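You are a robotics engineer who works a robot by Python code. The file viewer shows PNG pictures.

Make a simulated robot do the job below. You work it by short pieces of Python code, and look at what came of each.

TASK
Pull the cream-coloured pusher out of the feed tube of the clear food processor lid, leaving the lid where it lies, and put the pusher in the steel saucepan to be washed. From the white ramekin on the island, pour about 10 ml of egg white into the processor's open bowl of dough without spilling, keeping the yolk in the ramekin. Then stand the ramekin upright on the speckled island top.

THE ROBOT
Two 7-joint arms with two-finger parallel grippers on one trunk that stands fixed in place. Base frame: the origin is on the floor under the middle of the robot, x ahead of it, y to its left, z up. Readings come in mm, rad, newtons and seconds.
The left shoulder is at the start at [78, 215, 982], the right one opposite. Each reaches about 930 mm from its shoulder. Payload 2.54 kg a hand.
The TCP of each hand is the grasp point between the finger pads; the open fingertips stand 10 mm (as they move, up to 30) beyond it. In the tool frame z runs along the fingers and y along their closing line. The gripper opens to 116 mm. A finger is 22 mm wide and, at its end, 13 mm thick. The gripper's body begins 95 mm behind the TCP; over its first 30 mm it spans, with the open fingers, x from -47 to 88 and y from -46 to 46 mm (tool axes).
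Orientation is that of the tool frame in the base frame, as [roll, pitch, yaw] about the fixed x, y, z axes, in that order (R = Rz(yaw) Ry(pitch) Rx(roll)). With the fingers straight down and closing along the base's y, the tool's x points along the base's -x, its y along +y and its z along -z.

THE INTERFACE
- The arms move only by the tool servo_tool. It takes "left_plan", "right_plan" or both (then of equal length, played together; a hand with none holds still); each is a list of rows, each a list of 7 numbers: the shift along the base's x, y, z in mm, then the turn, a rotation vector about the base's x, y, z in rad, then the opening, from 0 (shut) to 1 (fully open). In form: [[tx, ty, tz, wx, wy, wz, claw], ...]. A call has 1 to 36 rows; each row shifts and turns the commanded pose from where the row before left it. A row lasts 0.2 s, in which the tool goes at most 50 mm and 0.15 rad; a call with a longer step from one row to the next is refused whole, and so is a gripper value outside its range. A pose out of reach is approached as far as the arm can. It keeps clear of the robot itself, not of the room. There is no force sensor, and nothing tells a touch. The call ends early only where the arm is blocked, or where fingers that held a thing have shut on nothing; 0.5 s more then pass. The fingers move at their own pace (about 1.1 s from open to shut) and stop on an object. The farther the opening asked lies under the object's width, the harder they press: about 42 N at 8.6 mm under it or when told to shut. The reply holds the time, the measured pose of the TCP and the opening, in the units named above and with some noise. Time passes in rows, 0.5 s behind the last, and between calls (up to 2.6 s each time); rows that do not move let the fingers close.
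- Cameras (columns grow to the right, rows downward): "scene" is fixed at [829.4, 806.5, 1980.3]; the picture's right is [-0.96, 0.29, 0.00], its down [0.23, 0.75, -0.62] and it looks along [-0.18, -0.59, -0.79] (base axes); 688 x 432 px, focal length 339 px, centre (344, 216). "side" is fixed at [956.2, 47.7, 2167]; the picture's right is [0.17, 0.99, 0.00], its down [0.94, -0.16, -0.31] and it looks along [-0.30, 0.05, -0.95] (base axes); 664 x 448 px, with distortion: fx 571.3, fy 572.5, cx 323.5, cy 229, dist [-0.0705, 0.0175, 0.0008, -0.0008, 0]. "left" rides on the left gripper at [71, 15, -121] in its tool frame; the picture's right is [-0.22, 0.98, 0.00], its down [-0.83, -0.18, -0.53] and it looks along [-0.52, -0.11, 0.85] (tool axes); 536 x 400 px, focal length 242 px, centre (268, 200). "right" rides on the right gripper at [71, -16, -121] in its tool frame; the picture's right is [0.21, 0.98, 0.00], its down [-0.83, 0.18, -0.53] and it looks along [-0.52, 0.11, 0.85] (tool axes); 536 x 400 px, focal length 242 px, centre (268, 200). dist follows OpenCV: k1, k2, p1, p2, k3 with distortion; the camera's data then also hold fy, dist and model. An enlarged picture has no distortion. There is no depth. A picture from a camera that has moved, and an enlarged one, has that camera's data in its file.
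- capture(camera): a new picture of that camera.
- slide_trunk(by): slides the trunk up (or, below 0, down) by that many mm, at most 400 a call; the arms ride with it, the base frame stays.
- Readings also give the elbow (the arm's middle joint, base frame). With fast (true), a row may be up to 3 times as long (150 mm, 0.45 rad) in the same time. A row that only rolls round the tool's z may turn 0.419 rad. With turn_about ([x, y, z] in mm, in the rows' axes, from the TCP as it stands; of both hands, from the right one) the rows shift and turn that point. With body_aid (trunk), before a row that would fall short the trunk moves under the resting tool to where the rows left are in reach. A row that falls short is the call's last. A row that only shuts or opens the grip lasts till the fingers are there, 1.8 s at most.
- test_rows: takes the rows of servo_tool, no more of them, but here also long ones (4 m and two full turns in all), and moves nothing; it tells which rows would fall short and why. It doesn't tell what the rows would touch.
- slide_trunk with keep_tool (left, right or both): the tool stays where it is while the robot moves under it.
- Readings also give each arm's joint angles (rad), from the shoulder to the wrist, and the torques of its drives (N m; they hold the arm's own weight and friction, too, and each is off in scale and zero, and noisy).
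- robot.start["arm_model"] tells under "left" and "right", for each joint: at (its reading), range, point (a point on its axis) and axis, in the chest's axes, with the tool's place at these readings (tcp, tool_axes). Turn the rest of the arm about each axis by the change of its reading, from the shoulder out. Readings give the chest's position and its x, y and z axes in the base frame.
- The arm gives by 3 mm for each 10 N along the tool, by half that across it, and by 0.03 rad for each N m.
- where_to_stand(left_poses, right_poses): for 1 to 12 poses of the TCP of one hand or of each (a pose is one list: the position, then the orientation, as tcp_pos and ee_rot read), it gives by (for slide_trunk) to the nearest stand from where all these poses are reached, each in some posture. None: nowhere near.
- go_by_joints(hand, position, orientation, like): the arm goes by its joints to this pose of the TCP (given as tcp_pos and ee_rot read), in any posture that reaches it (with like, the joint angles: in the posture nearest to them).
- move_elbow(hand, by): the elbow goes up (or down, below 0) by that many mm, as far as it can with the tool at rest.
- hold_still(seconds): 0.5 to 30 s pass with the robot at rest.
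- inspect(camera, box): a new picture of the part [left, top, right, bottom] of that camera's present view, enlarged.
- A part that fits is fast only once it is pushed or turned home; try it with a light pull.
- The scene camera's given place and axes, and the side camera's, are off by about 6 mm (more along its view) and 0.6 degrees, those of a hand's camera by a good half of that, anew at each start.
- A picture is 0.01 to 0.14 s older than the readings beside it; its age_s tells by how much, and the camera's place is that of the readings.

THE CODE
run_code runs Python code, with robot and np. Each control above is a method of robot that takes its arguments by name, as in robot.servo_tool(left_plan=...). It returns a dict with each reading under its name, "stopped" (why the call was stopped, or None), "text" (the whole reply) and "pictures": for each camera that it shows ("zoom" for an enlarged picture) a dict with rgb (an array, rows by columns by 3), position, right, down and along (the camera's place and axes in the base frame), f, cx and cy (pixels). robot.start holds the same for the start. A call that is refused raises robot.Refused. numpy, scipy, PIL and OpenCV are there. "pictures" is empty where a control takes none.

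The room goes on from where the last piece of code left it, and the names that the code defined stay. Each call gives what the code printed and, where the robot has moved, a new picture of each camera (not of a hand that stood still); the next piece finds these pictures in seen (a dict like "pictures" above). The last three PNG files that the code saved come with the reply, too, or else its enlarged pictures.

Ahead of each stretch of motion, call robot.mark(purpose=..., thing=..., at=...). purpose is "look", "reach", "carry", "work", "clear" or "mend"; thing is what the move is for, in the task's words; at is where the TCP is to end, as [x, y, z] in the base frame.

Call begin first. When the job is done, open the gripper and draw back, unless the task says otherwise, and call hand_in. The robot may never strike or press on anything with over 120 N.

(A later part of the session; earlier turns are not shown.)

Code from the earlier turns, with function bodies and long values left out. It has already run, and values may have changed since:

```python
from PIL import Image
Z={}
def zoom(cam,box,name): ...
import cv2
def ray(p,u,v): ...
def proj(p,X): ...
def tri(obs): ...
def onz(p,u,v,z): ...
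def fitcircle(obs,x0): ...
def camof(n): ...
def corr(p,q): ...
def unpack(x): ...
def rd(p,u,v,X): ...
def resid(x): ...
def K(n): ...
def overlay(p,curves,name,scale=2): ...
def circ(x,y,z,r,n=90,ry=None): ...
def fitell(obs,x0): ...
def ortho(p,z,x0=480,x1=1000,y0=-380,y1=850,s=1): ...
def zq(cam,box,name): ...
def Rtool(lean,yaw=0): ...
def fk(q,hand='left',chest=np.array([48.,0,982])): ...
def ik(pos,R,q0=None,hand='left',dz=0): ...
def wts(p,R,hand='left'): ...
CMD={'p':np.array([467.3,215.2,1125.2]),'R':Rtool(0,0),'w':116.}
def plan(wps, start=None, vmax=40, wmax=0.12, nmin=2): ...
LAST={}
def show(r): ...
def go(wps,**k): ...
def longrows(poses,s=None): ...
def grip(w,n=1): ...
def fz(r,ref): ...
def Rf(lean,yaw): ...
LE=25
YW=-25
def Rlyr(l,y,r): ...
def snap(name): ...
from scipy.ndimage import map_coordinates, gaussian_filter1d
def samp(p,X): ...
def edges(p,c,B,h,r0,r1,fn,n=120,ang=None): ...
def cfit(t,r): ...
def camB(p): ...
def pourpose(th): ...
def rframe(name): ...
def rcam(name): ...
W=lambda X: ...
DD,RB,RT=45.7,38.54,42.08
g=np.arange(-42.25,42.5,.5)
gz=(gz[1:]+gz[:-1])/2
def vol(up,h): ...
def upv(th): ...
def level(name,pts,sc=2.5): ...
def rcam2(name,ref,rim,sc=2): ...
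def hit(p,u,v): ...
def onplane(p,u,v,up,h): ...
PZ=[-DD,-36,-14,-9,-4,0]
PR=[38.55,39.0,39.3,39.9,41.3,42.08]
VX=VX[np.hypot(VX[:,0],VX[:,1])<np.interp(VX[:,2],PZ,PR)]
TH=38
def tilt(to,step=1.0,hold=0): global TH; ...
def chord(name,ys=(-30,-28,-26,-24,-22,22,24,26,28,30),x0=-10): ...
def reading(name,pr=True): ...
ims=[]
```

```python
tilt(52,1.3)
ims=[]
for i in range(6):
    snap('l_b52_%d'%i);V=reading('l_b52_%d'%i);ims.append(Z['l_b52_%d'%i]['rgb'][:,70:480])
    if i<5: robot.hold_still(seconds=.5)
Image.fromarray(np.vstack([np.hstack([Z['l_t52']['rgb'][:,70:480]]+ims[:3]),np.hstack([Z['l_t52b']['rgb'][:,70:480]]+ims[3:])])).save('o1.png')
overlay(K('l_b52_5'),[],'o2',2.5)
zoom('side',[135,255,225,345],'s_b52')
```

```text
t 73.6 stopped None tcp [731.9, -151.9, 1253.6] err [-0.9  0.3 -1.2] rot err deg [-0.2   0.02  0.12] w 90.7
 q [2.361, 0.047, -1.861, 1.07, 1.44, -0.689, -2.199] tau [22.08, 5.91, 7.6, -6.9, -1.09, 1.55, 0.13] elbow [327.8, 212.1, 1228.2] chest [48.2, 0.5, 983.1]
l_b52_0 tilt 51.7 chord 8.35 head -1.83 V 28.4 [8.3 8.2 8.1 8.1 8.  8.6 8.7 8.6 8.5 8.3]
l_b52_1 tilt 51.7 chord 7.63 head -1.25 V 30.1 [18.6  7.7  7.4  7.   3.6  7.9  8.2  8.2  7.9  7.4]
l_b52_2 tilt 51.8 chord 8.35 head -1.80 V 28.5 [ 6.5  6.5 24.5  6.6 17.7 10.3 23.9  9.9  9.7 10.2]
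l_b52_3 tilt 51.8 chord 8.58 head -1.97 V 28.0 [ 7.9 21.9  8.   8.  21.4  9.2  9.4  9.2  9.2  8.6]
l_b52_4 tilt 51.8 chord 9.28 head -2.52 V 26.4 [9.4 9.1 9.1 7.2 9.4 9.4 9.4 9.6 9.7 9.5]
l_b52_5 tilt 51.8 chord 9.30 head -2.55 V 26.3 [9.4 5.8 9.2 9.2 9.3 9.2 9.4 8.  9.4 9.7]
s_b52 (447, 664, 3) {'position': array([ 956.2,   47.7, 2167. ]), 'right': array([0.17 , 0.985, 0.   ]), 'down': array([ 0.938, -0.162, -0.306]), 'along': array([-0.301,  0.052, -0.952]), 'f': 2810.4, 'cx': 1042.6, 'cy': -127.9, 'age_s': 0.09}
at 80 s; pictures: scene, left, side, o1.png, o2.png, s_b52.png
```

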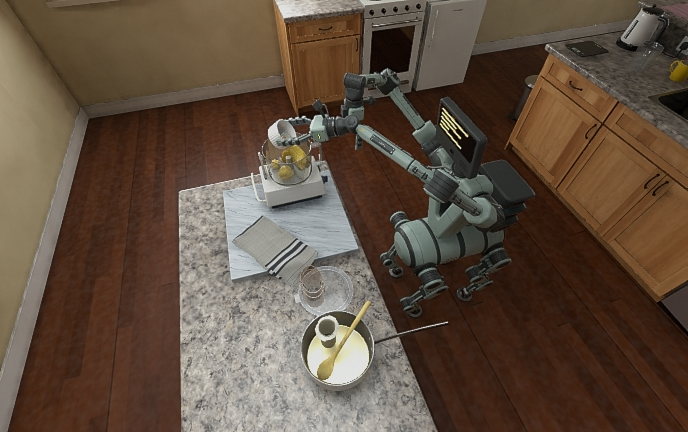

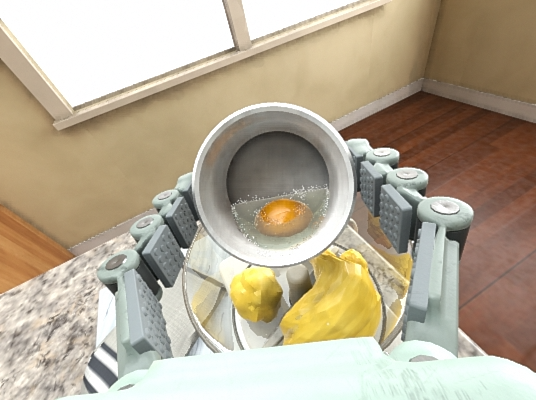

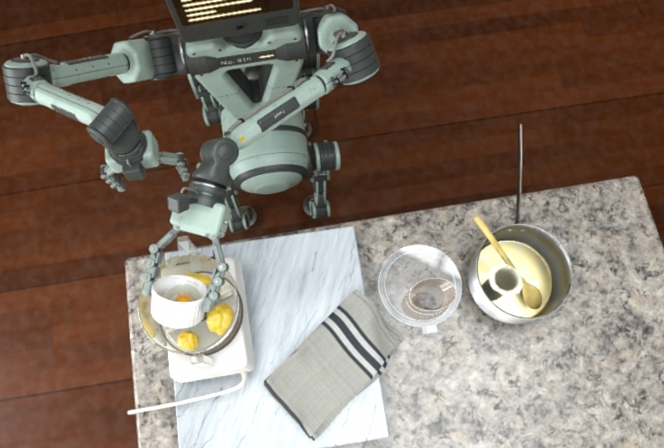

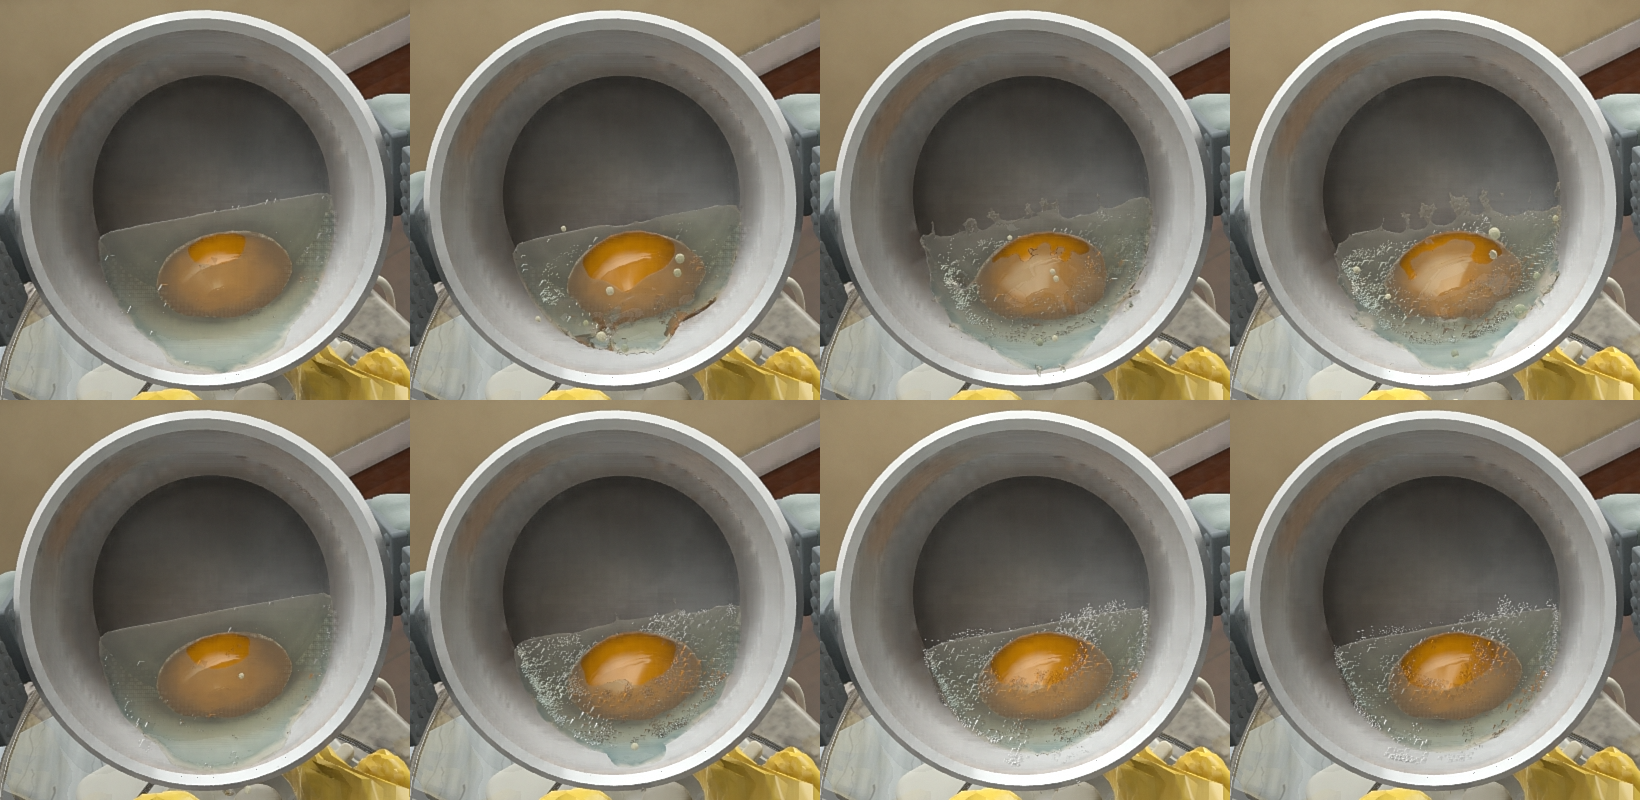

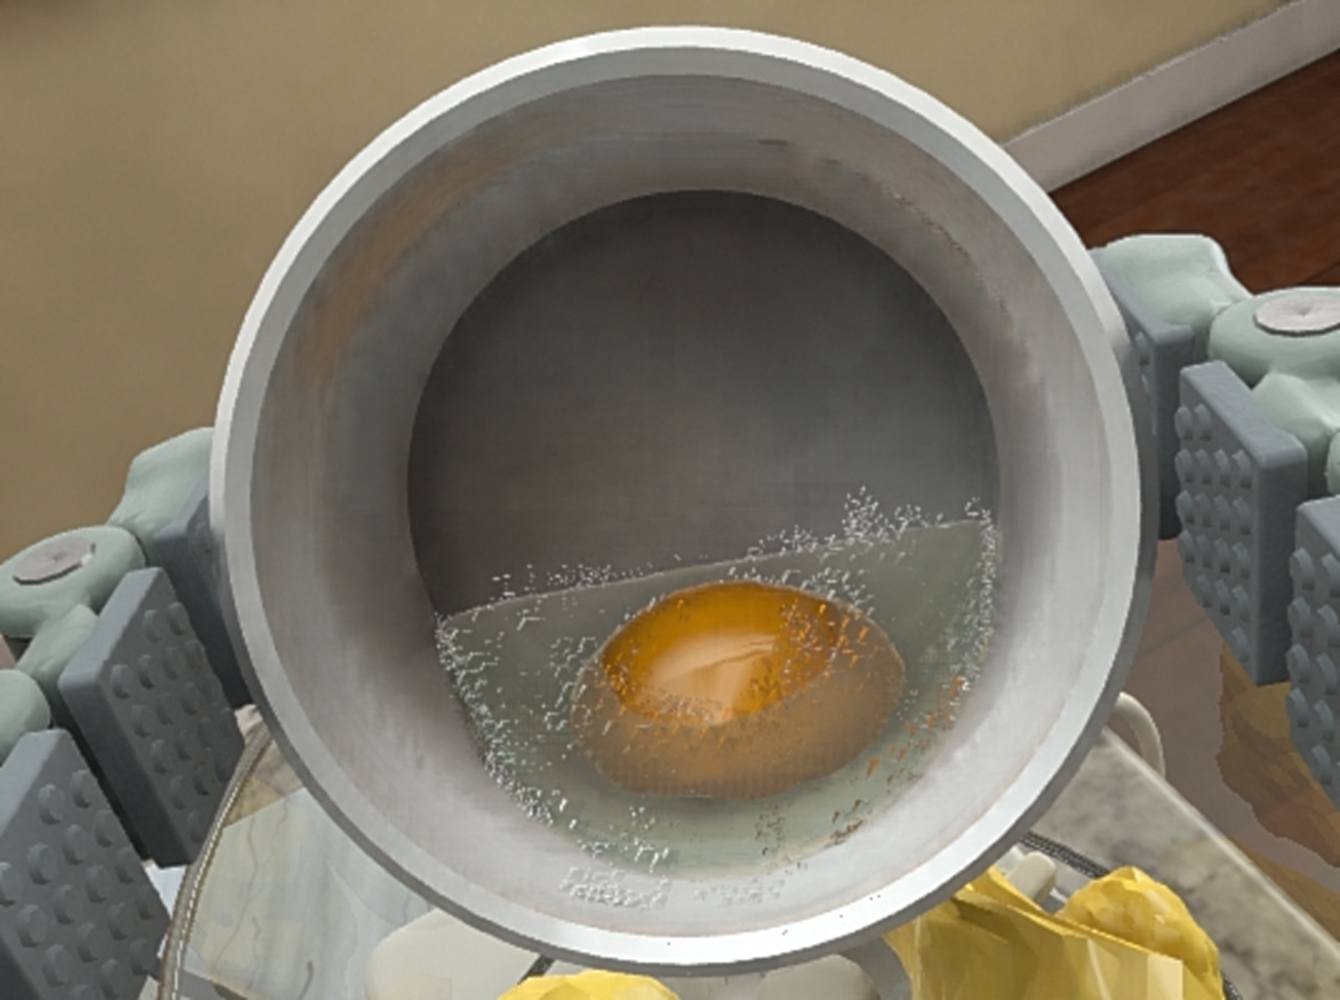

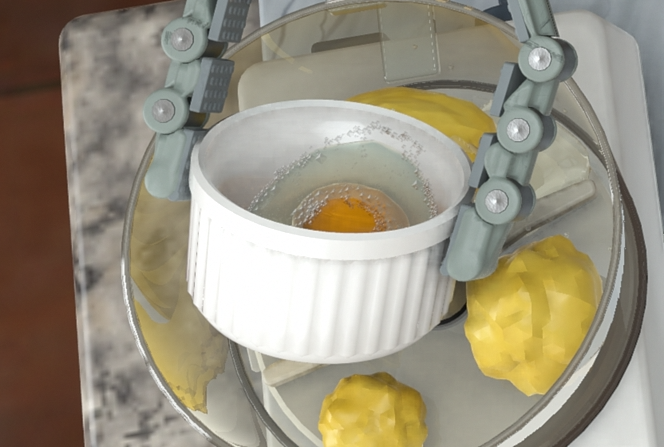

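```python
snap('l_b52_6');reading('l_b52_6');overlay(K('l_b52_6'),[],'o1',2.5)
def flat(name,h,s=8):
    p,up=rcam(name);ex=np.cross([0,1,0],up);ex/=np.linalg.norm(ex);ey=np.cross(up,ex)
    a,b=np.meshgrid(np.arange(-42,34,1/s),np.arange(-45,45,1/s),indexing='ij')
    im=samp(p,h*up+a[...,None]*ex+b[...,None]*ey).astype(np.uint8).copy()
    X=h*up+a[...,None]*ex+b[...,None]*ey
    m=((X[...,2]>-DD)&(X[...,2]<0)&(np.hypot(X[...,0],X[...,1])<np.interp(X[...,2],PZ,PR))).astype(np.uint8)
    cv2.drawContours(im,cv2.findContours(m,cv2.RETR_EXTERNAL,cv2.CHAIN_APPROX_NONE)[0],-1,(255,0,0),1);print(name,'area',m.sum()/s/s,'V',vol(up,h))
    return im
Image.fromarray(np.hstack([flat('l_t52',-33.0),flat('l_b52_6',-36.2)])).save('o2.png')
zoom('scene',[258,125,328,190],'c_b52')
```

```text
l_b52_6 tilt 51.7 chord 9.28 head -2.53 V 26.4 [9.3 9.3 8.6 9.2 9.1 8.1 9.4 9.5 9.4 9.5]
l_t52 area 3287.03125 V 34.35812009859499
l_b52_6 area 2665.5625 V 24.683533088792696
c_b52 (432, 688, 3) {'position': array([ 829.4,  806.5, 1980.3]), 'right': array([-0.957,  0.291,  0.   ]), 'down': array([ 0.229,  0.754, -0.616]), 'along': array([-0.179, -0.589, -0.788]), 'f': 2252.5, 'cx': 683.0, 'cy': 604.8, 'age_s': 0.07}
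at 85 s; pictures: o1.png, o2.png, c_b52.png
```

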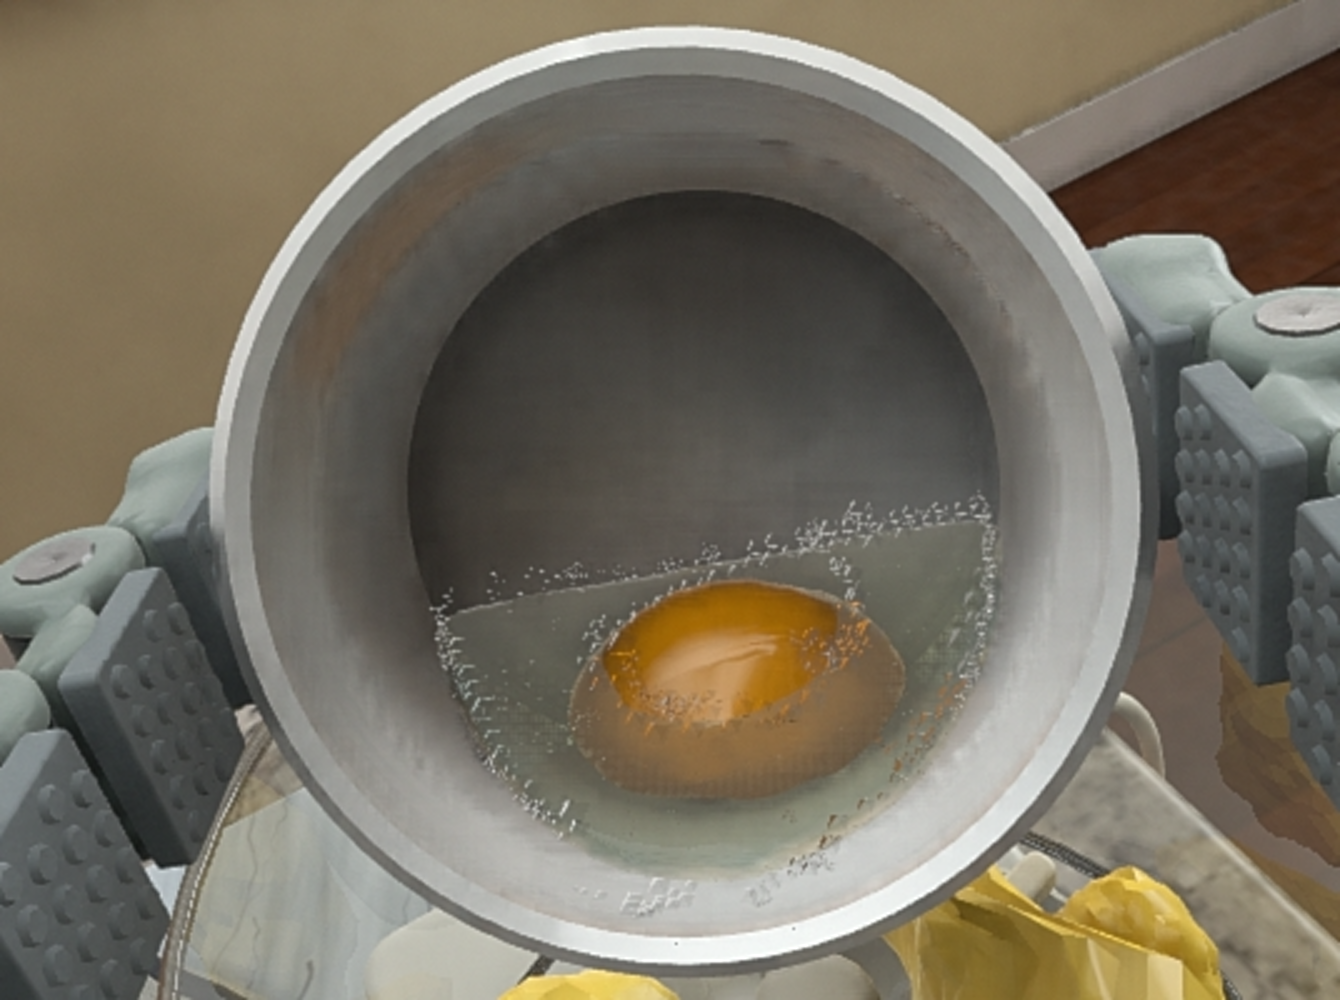

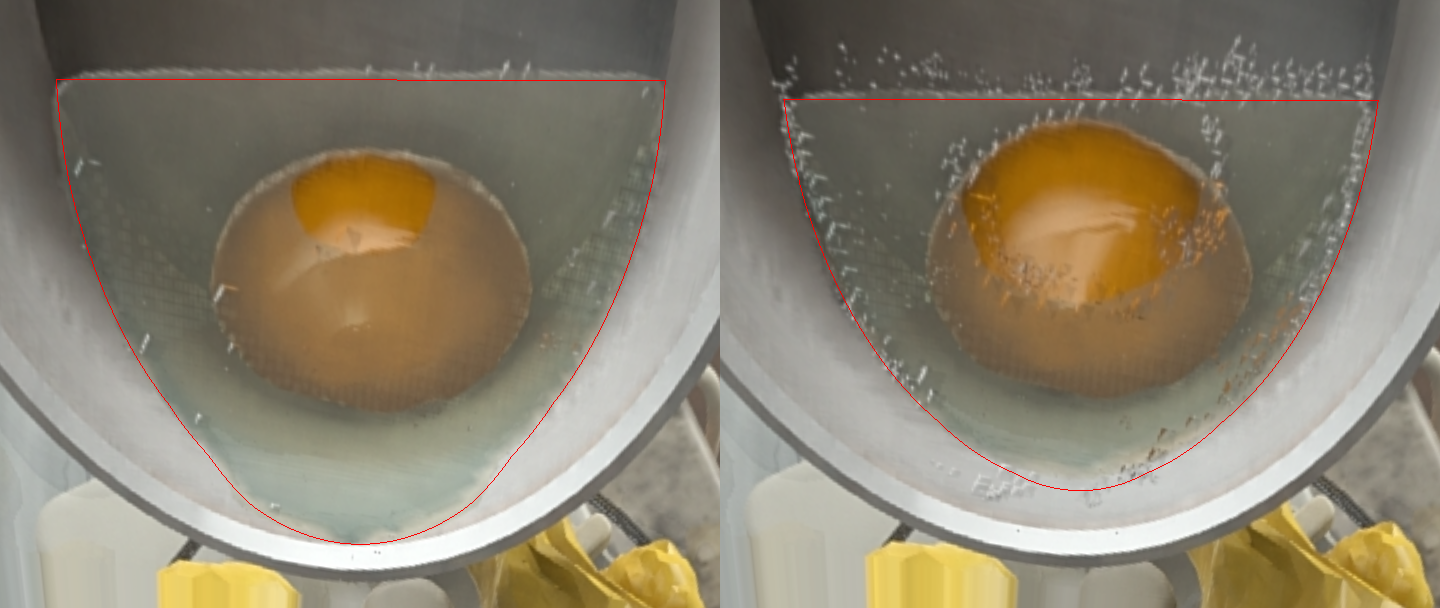

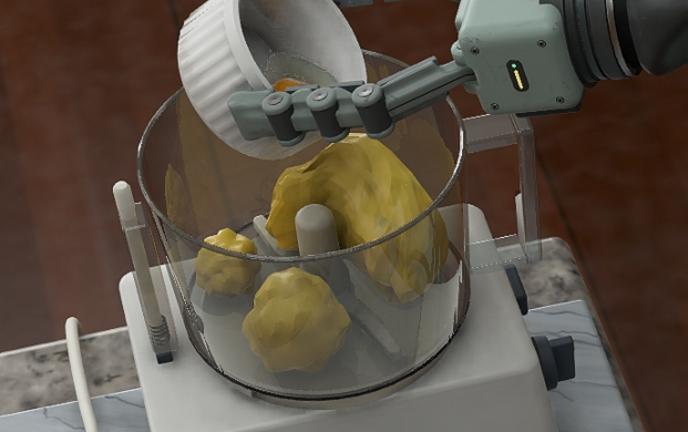

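```python
n=12;u=(1-np.cos(np.linspace(0,np.pi,n+1)[1:]))/2
ps_=[pourpose(52+(38-52)*x) for x in u]
r=robot.servo_tool(left_plan=longrows([x[:2] for x in ps_]));CMD['p'],CMD['R']=ps_[-1][:2];TH=38;show(r)
snap('l_b38');reading('l_b38');overlay(K('l_b38'),[],'o1',2)
Rd=Rf(LE,30);DXY=[628,668]
wp=[([685,-65,1275],Rf(LE+29,YW),80),([630,60,1240],Rf(LE+17,-18),80),([612,300,1170],Rf(LE+7,5),80),([612,520,1140],Rf(LE+6,24),80),([622,645,1075],Rf(LE+3,30),80),(DXY+[1010],Rd,80),(DXY+[985],Rd,80)]
rows,e=plan(wp,vmax=30,wmax=.055);print(len(rows),robot.test_rows(left_plan=rows+longrows([(DXY+[964],Rd)],e))['text'] if len(rows)<36 else '')
zoom('side',[110,220,290,390],'s_b38')
```

```text
t 90.2 stopped None tcp [739.6, -155.5, 1270.0] err [-0.4  0.  -0.4] rot err deg [-0.09 -0.36  0.27] w 90.7
 q [2.295, -0.164, -1.672, 0.546, 1.754, -1.021, -2.735] tau [24.28, 7.98, 4.38, -4.2, -0.69, 2.63, 0.15] elbow [335.5, 135.3, 1207.4] chest [48.3, 0.5, 983.0]
l_b38 tilt 37.7 chord 3.05 head -12.26 V 25.1 [3.3 3.2 3.1 3.1 3.1 2.9 3.1 3.  3.  3.2]
34 every row is in reach
s_b38 (447, 664, 3) {'position': array([ 956.2,   47.7, 2167. ]), 'right': array([0.17 , 0.985, 0.   ]), 'down': array([ 0.938, -0.162, -0.306]), 'along': array([-0.301,  0.052, -0.952]), 'f': 1484.3, 'cx': 656.6, 'cy': 23.8, 'age_s': 0.077}
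at 91 s; pictures: scene, left, side, o1.png, s_b38.png
```

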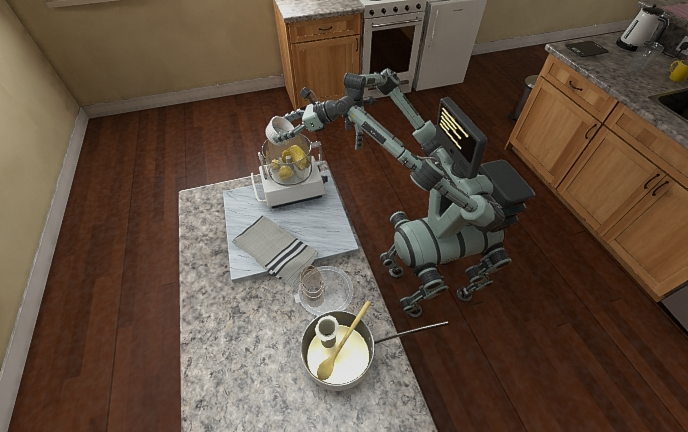

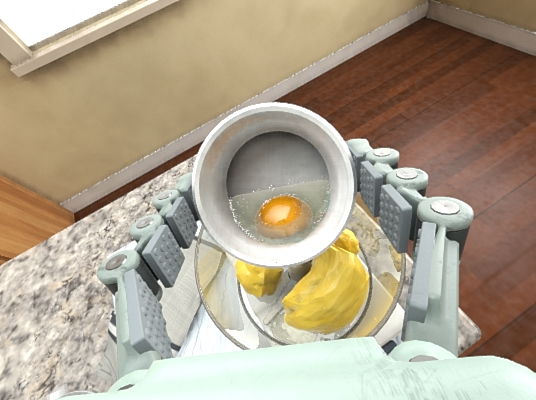

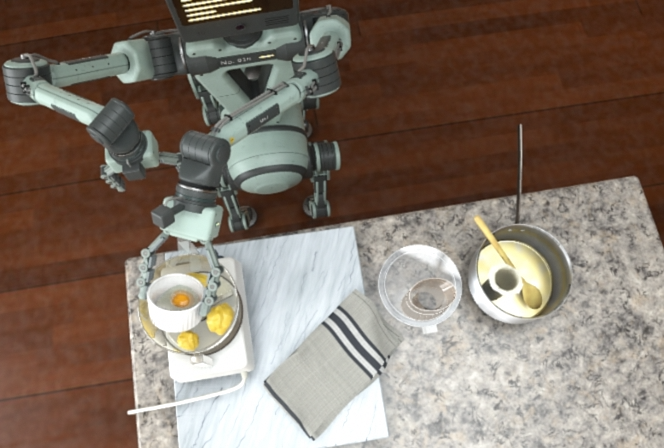

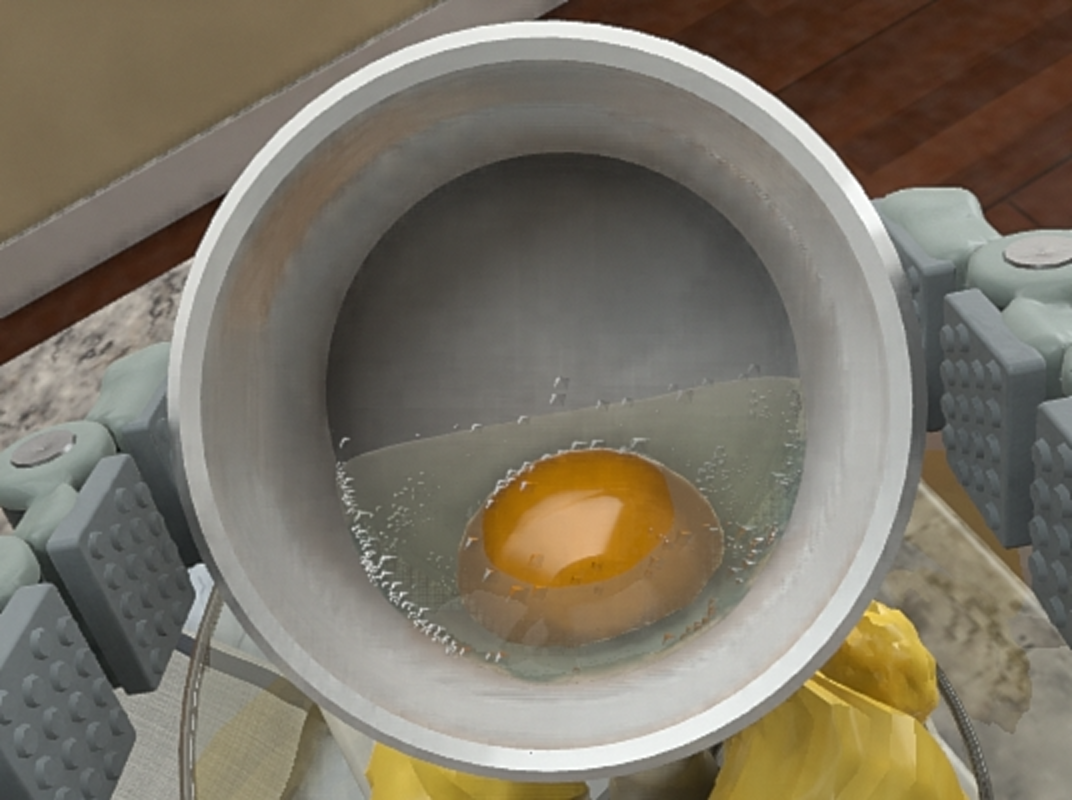

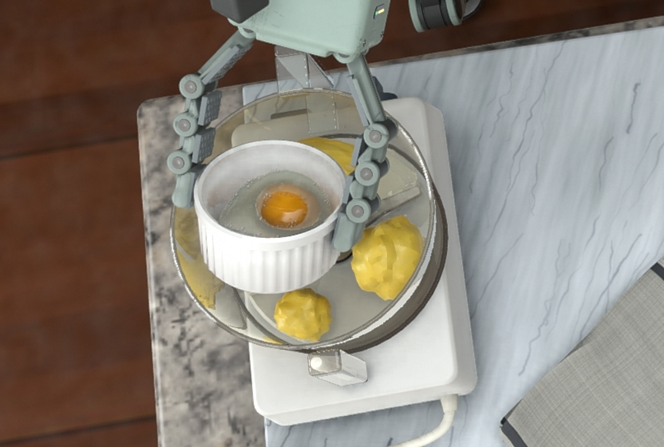

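```python
Rd=Rf(LE+.4,30)
robot.mark(purpose='carry',thing='white ramekin',at=[628,668,967])
wp=[([685,-65,1275],Rf(LE+29,YW),80),([630,60,1240],Rf(LE+17,-18),80),([612,300,1170],Rf(LE+7,5),80),([612,520,1140],Rf(LE+6,24),80),([622,645,1085],Rf(LE+3,30),80),(DXY+[1020],Rd,80)]
r=go(wp,vmax=29,wmax=.053)
def clear_handle(q):
    pts=fk(q)[2];a,b=pts[3],pts[5];H=np.linspace([452.8,563.4,1080.5],[644.8,529.5,995],30);F=np.linspace(a,b,60)
    return np.linalg.norm(F[:,None]-H[None],axis=2).min()
q=np.array(LAST['left_joint angles']);q2,er=ik(np.array(DXY+[966.]),Rd,q);print('forearm axis to handle now / at set-down',clear_handle(q),clear_handle(q2))
zoom('scene',[290,250,520,432],'c_d1');zoom('side',[470,110,664,330],'s_d1')
```

```text
t 99.0 stopped None tcp [627.3, 669.0, 1019.5] err [-0.7  1.  -0.5] rot err deg [ 0.07 -0.07  0.04] w 90.7
 q [2.271, 0.97, -2.065, 0.698, 1.655, -1.485, -2.969] tau [19.87, -7.97, 7.62, 0.11, -0.25, 1.25, 0.11] elbow [245.6, 491.9, 1112.8] chest [47.7, 0.1, 982.9]
forearm axis to handle now / at set-down 107.42783795340848 71.4653433288513
c_d1 (432, 688, 3) {'position': array([ 829.4,  806.5, 1980.3]), 'right': array([-0.957,  0.291,  0.   ]), 'down': array([ 0.229,  0.754, -0.616]), 'along': array([-0.179, -0.589, -0.788]), 'f': 804.5, 'cx': 199.2, 'cy': -80.7, 'age_s': 0.075}
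s_d1 (447, 664, 3) {'position': array([ 956.2,   47.7, 2167. ]), 'right': array([0.17 , 0.985, 0.   ]), 'down': array([ 0.938, -0.162, -0.306]), 'along': array([-0.301,  0.052, -0.952]), 'f': 1131.0, 'cx': -41.9, 'cy': 242.2, 'age_s': 0.065}
at 100 s; pictures: scene, left, side, c_d1.png, s_d1.png
```

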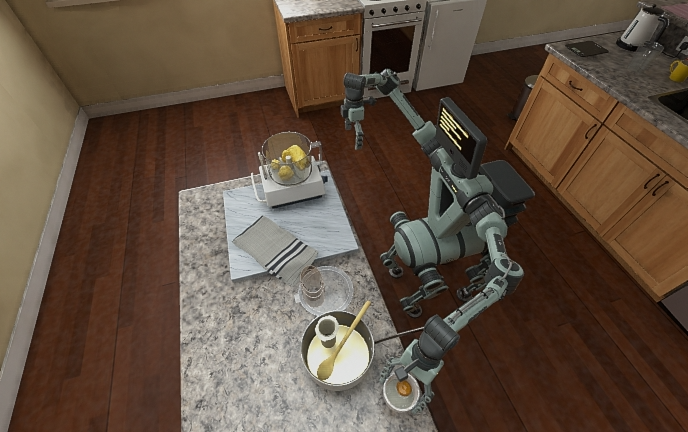

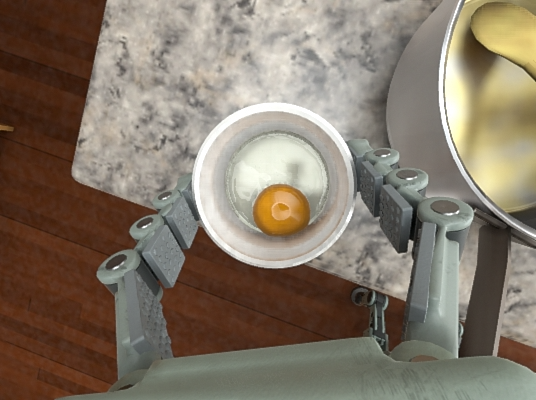

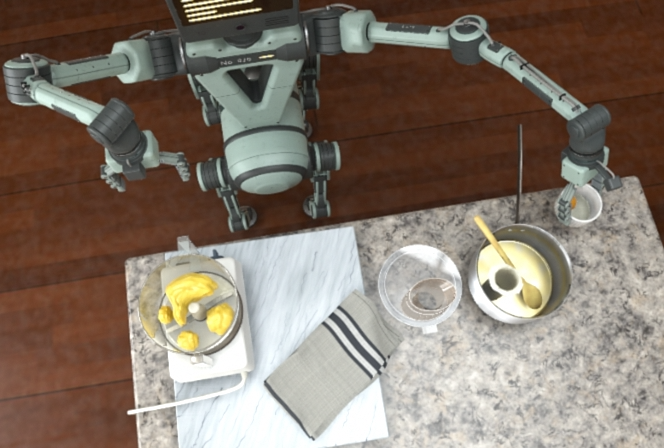

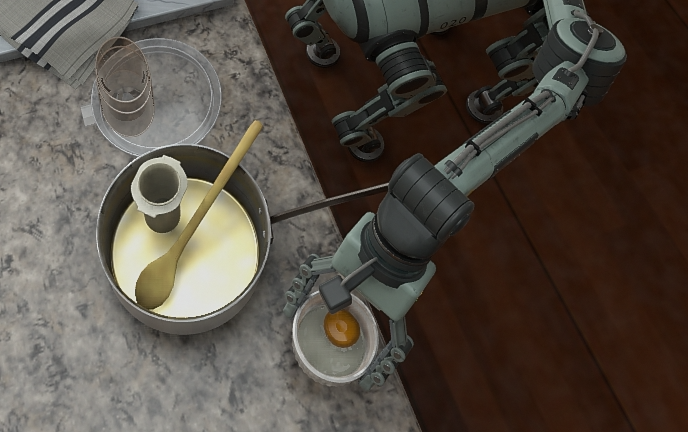

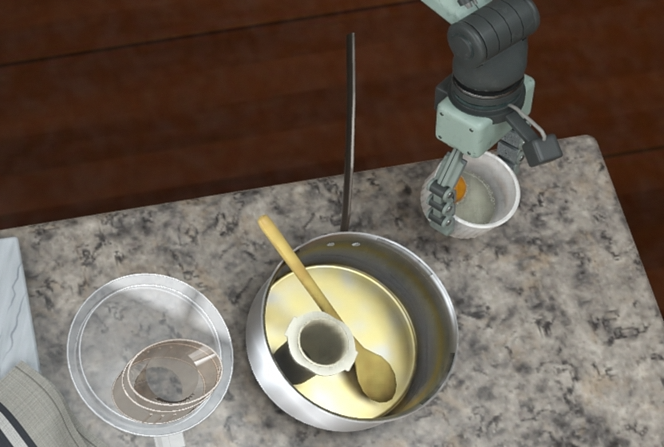

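```python
DXY=[633,668];Rd=Rf(LE+.4,32)
rows,e=plan([(DXY+[969],Rd,80)],vmax=12);print(robot.test_rows(left_plan=rows)['text'])
ref0=list(LAST['left_joint torques'])
r=go([(DXY+[969],Rd,80)],vmax=12);print(fz(r,ref0),clear_handle(np.array(r['left_joint angles'])))
ref=list(r['left_joint torques'])
if fz(r,ref0)[2]<5:
    for z in (966.5,964.3,962.3):
        r=go([(DXY+[z],Rd,80)],vmax=3,nmin=1);F=fz(r,ref);print(F)
        if F[2]>3.5: break
zoom('scene',[360,340,450,430],'c_d2');zoom('left',[120,60,430,300],'l_d2')
```

```text
every row is in reach
t 104.6 stopped None tcp [634.5, 668.0, 967.3] err [ 1.5  0.  -1.7] rot err deg [ 0.12 -0.04  0.01] w 90.7
 q [2.206, 1.044, -2.056, 0.831, 1.616, -1.407, -2.857] tau [19.69, -8.0, 8.89, 0.2, -0.41, 1.15, 0.18] elbow [236.1, 507.7, 1088.0] chest [47.7, 0.1, 982.9]
[-0.042  0.412 -0.439] 68.83760736161325
t 105.6 stopped None tcp [633.4, 668.2, 965.8] err [ 0.4  0.2 -0.7] rot err deg [ 0.12 -0.04 -0.1 ] w 90.7
 q [2.206, 1.049, -2.056, 0.838, 1.614, -1.405, -2.855] tau [18.91, -7.95, 8.58, -0.59, -0.24, 1.29, 0.09] elbow [237.2, 512.5, 1086.0] chest [47.7, 0.2, 982.9]
[-1.91  -1.524  1.211]
t 106.5 stopped None tcp [634.1, 667.9, 963.9] err [ 1.1 -0.1 -0.4] rot err deg [ 0.12 -0.04  0.01] w 90.7
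 q [2.203, 1.052, -2.054, 0.846, 1.611, -1.4, -2.848] tau [18.74, -7.04, 8.88, 0.12, -0.16, 1.15, 0.13] elbow [235.1, 512.1, 1086.3] chest [47.6, 0.1, 982.9]
[ 0.086 -0.441  1.476]
t 107.6 stopped None tcp [631.9, 667.1, 963.9] err [-1.1 -0.9  1.6] rot err deg [ 0.23 -0.31 -0.07] w 90.7
 q [2.206, 1.059, -2.054, 0.859, 1.607, -1.398, -2.843] tau [15.59, -6.59, 6.71, -0.05, -0.16, -0.15, 0.13] elbow [235.8, 514.2, 1084.4] chest [47.5, -0.2, 983.0]
[0.606 0.325 6.944]
c_d2 (432, 688, 3) {'position': array([ 829.4,  806.5, 1980.3]), 'right': array([-0.957,  0.291,  0.   ]), 'down': array([ 0.229,  0.754, -0.616]), 'along': array([-0.179, -0.589, -0.788]), 'f': 1626.8, 'cx': 51.2, 'cy': -595.2, 'age_s': 0.089}
l_d2 (400, 536, 3) {'position': array([ 650.5,  658.3, 1102.9]), 'right': array([ 0.353, -0.931, -0.095]), 'down': array([-0.924, -0.363,  0.122]), 'along': array([-0.148,  0.045, -0.988]), 'f': 403.2, 'cx': 256.3, 'cy': 233.3, 'age_s': 0.086}
at 109 s; pictures: scene, left, side, c_d2.png, l_d2.png
```

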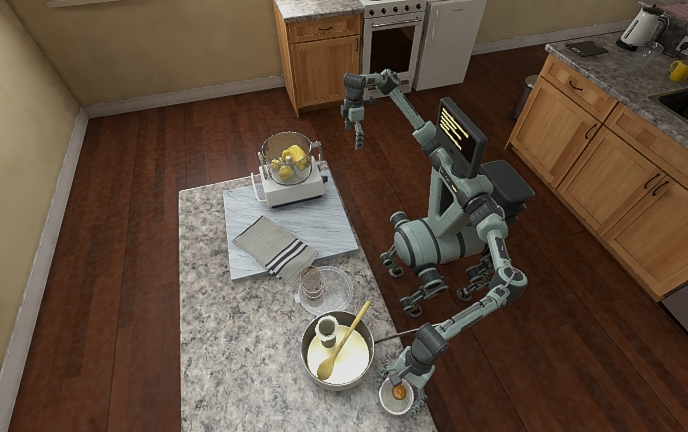

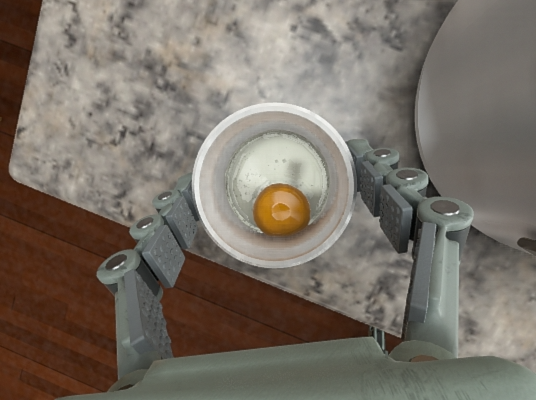

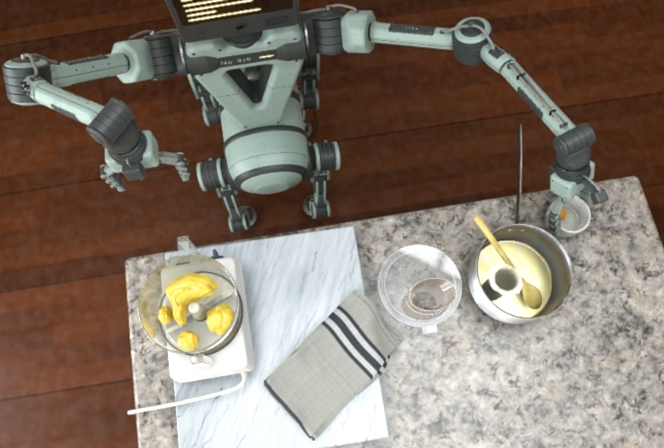

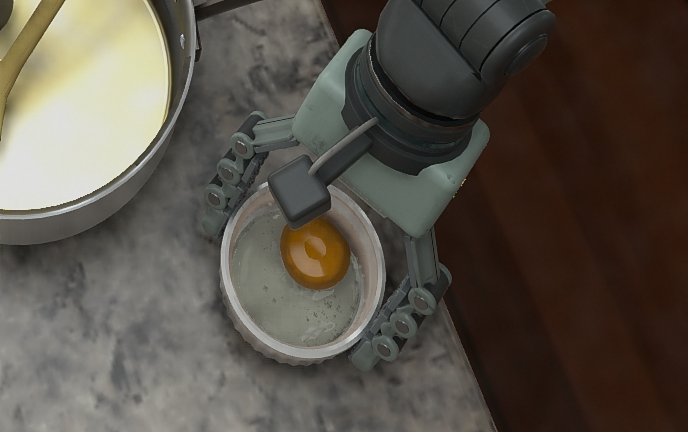

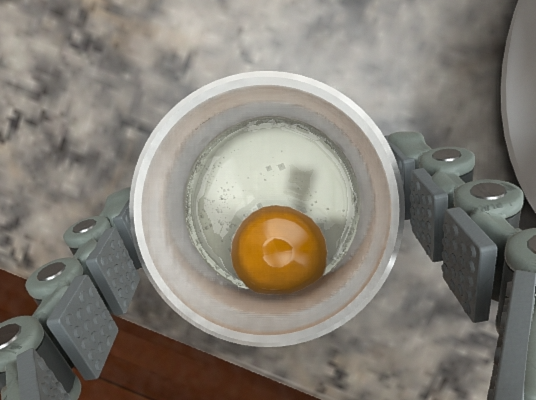

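```python
robot.mark(purpose='clear',thing='white ramekin',at=[575,660,1130])
st=dict(CMD);st['w']=108
rows,e=plan([([620,663,1010],Rf(LE+2,33),110),([575,660,1130],Rf(LE+14,36),116)],start=st,vmax=32)
rows=[[0,0,0,0,0,0,108/116]]+rows
t=robot.test_rows(left_plan=rows)['text'];print(t)
if 'every row' in t:
    r=robot.servo_tool(left_plan=rows);CMD.update(e);show(r)
    zoom('scene',[280,255,470,432],'c_end')
    zq('side',[135,250,250,360],'s_b1');Image.fromarray(np.hstack([Z['s_b0']['rgb'],Z['s_b1']['rgb']])).save('o1.png')
    zoom('side',[110,200,400,420],'s_end')
```

```text
every row is in reach
t 111.5 stopped None tcp [573.5, 659.1, 1129.5] err [-1.5 -0.9 -0.5] rot err deg [-0.11  0.11 -0.04] w 115.3
 q [2.583, 1.107, -2.061, 1.054, 1.408, -1.545, -2.724] tau [13.91, -10.55, 8.77, 0.5, -0.5, 1.26, 0.15] elbow [177.0, 520.0, 1125.4] chest [47.6, -0.1, 983.0]
c_end (432, 688, 3) {'position': array([ 829.4,  806.5, 1980.3]), 'right': array([-0.957,  0.291,  0.   ]), 'down': array([ 0.229,  0.754, -0.616]), 'along': array([-0.179, -0.589, -0.788]), 'f': 827.2, 'cx': 268.3, 'cy': -95.2, 'age_s': 0.079}
s_end (447, 664, 3) {'position': array([ 956.2,   47.7, 2167. ]), 'right': array([0.17 , 0.985, 0.   ]), 'down': array([ 0.938, -0.162, -0.306]), 'along': array([-0.301,  0.052, -0.952]), 'f': 1145.3, 'cx': 471.9, 'cy': 58.6, 'age_s': 0.085}
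at 113 s; pictures: scene, left, side, c_end.png, o1.png, s_end.png
```

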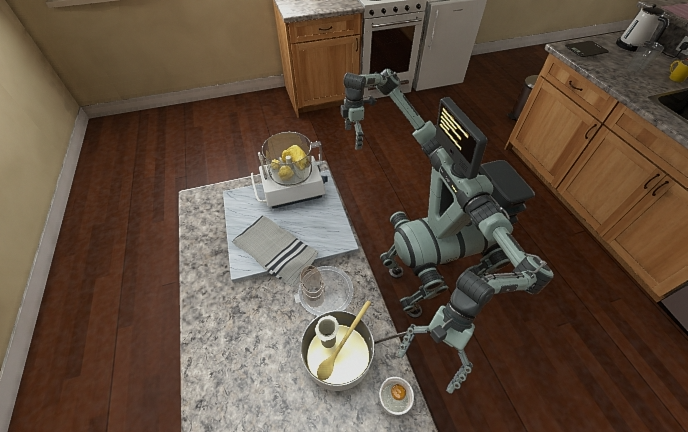

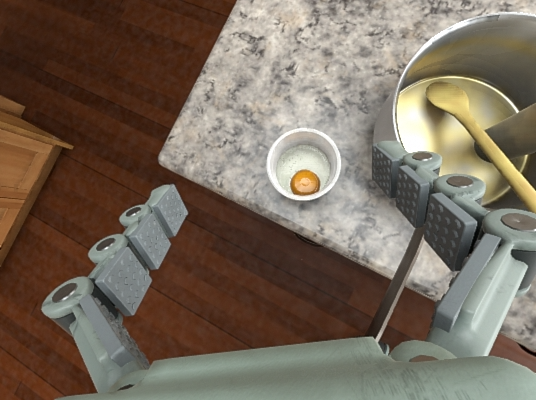

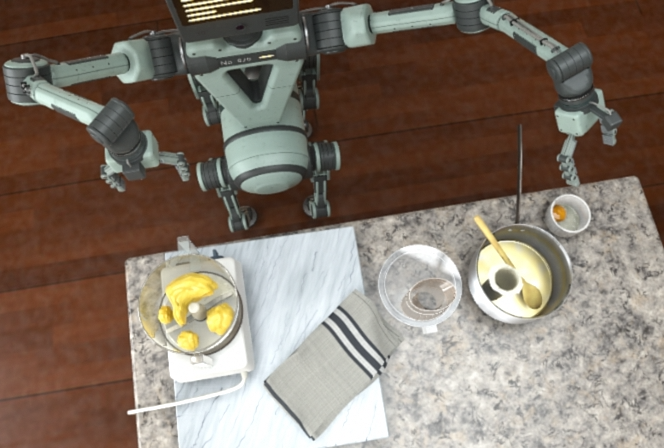

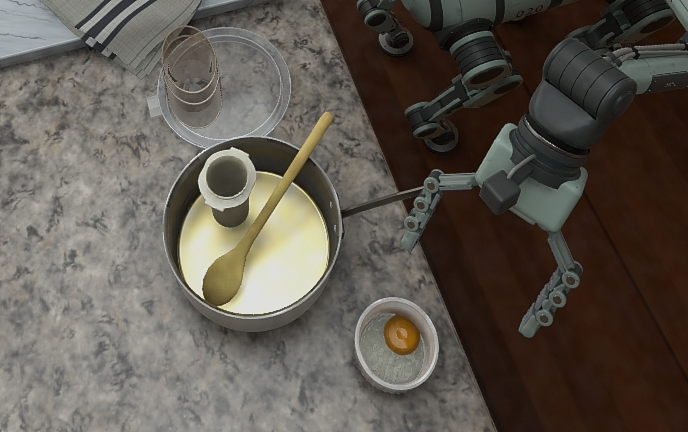

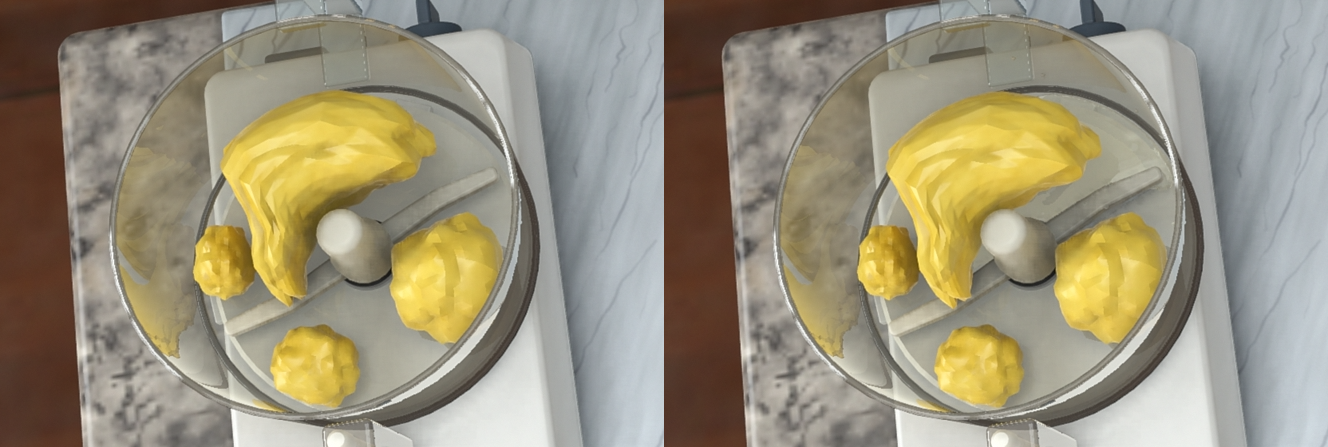

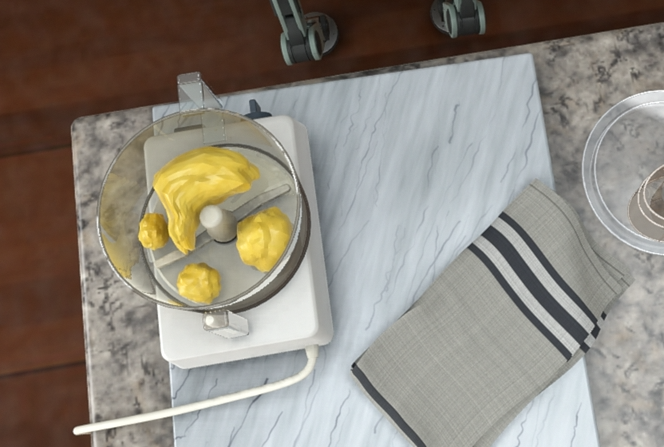

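```python
def diff(a,b):
    a=cv2.GaussianBlur(a.astype(np.float32),(0,0),1.2);b=cv2.GaussianBlur(b.astype(np.float32),(0,0),1.2);b*=a.mean()/b.mean()
    return np.clip(128+(b-a)*8,0,255).astype(np.uint8)
zq('side',[120,220,270,390],'s_proc2');zq('scene',[245,120,345,215],'c_proc2');zq('side',[365,230,485,345],'s_lid2')
Image.fromarray(np.hstack([diff(Z['s_b0']['rgb'],Z['s_b1']['rgb']),diff(Z['s_proc']['rgb'],Z['s_proc2']['rgb'])])).save('o1.png')
Image.fromarray(np.hstack([Z['s_lid']['rgb'],Z['s_lid2']['rgb']])).save('o2.png')
Image.fromarray(np.hstack([Z['c_proc2']['rgb'],diff(Z['c_proc']['rgb'],Z['c_proc2']['rgb'])])).save('o3.png')
```

```text
at 116 s; pictures: o1.png, o2.png, o3.png
```

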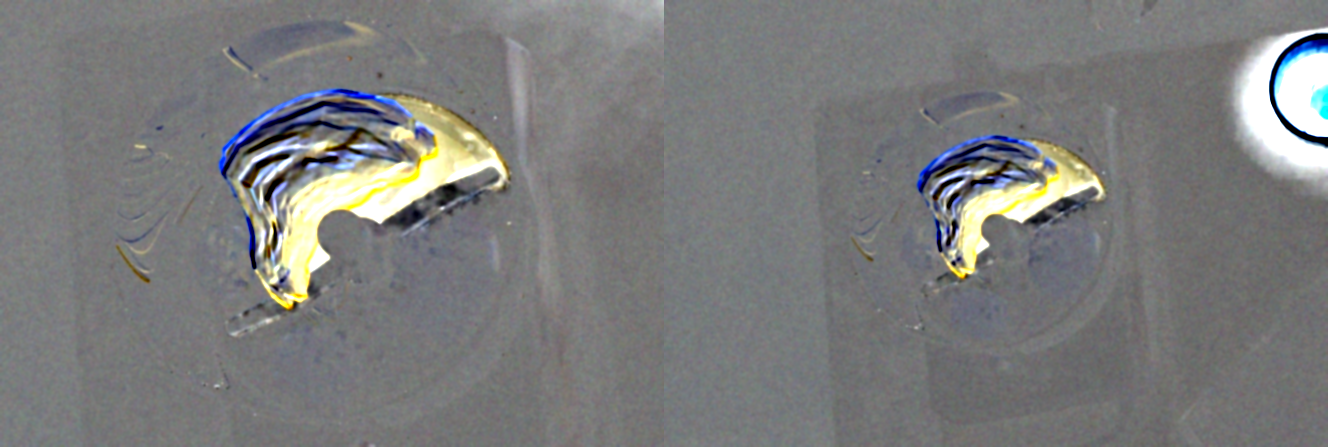

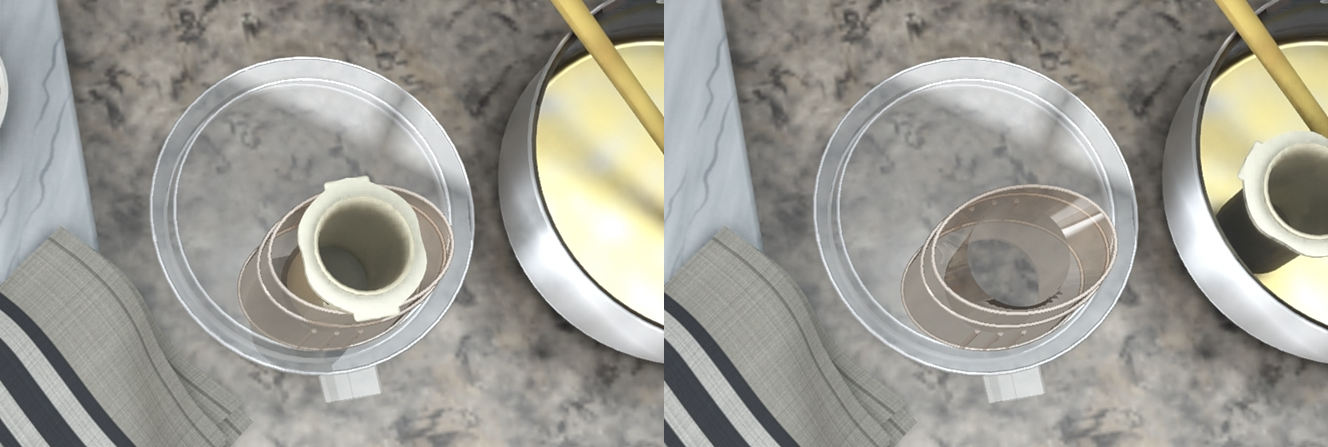

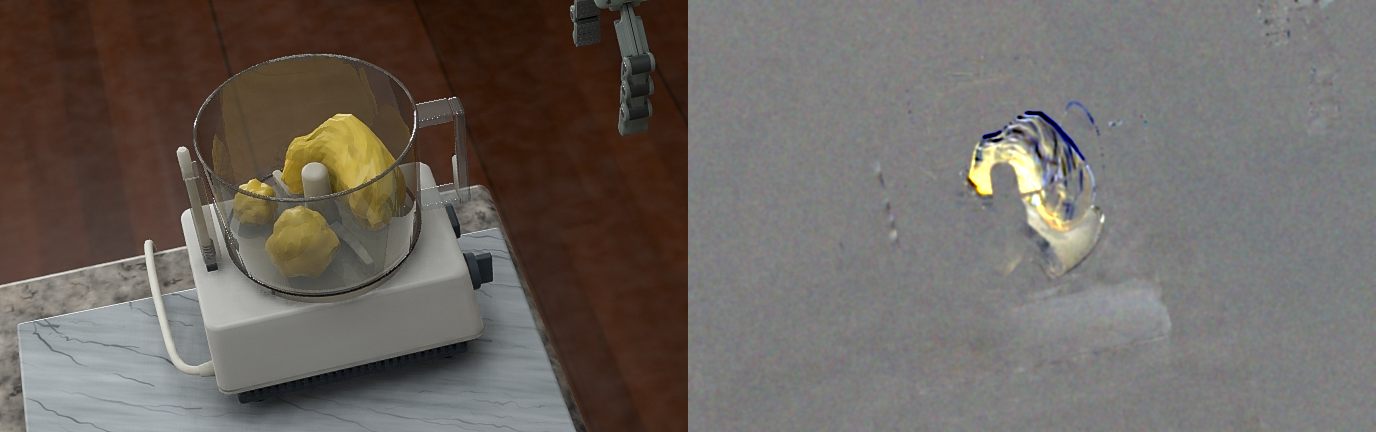

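Request:
hand_in()

```text
Handed in.
```

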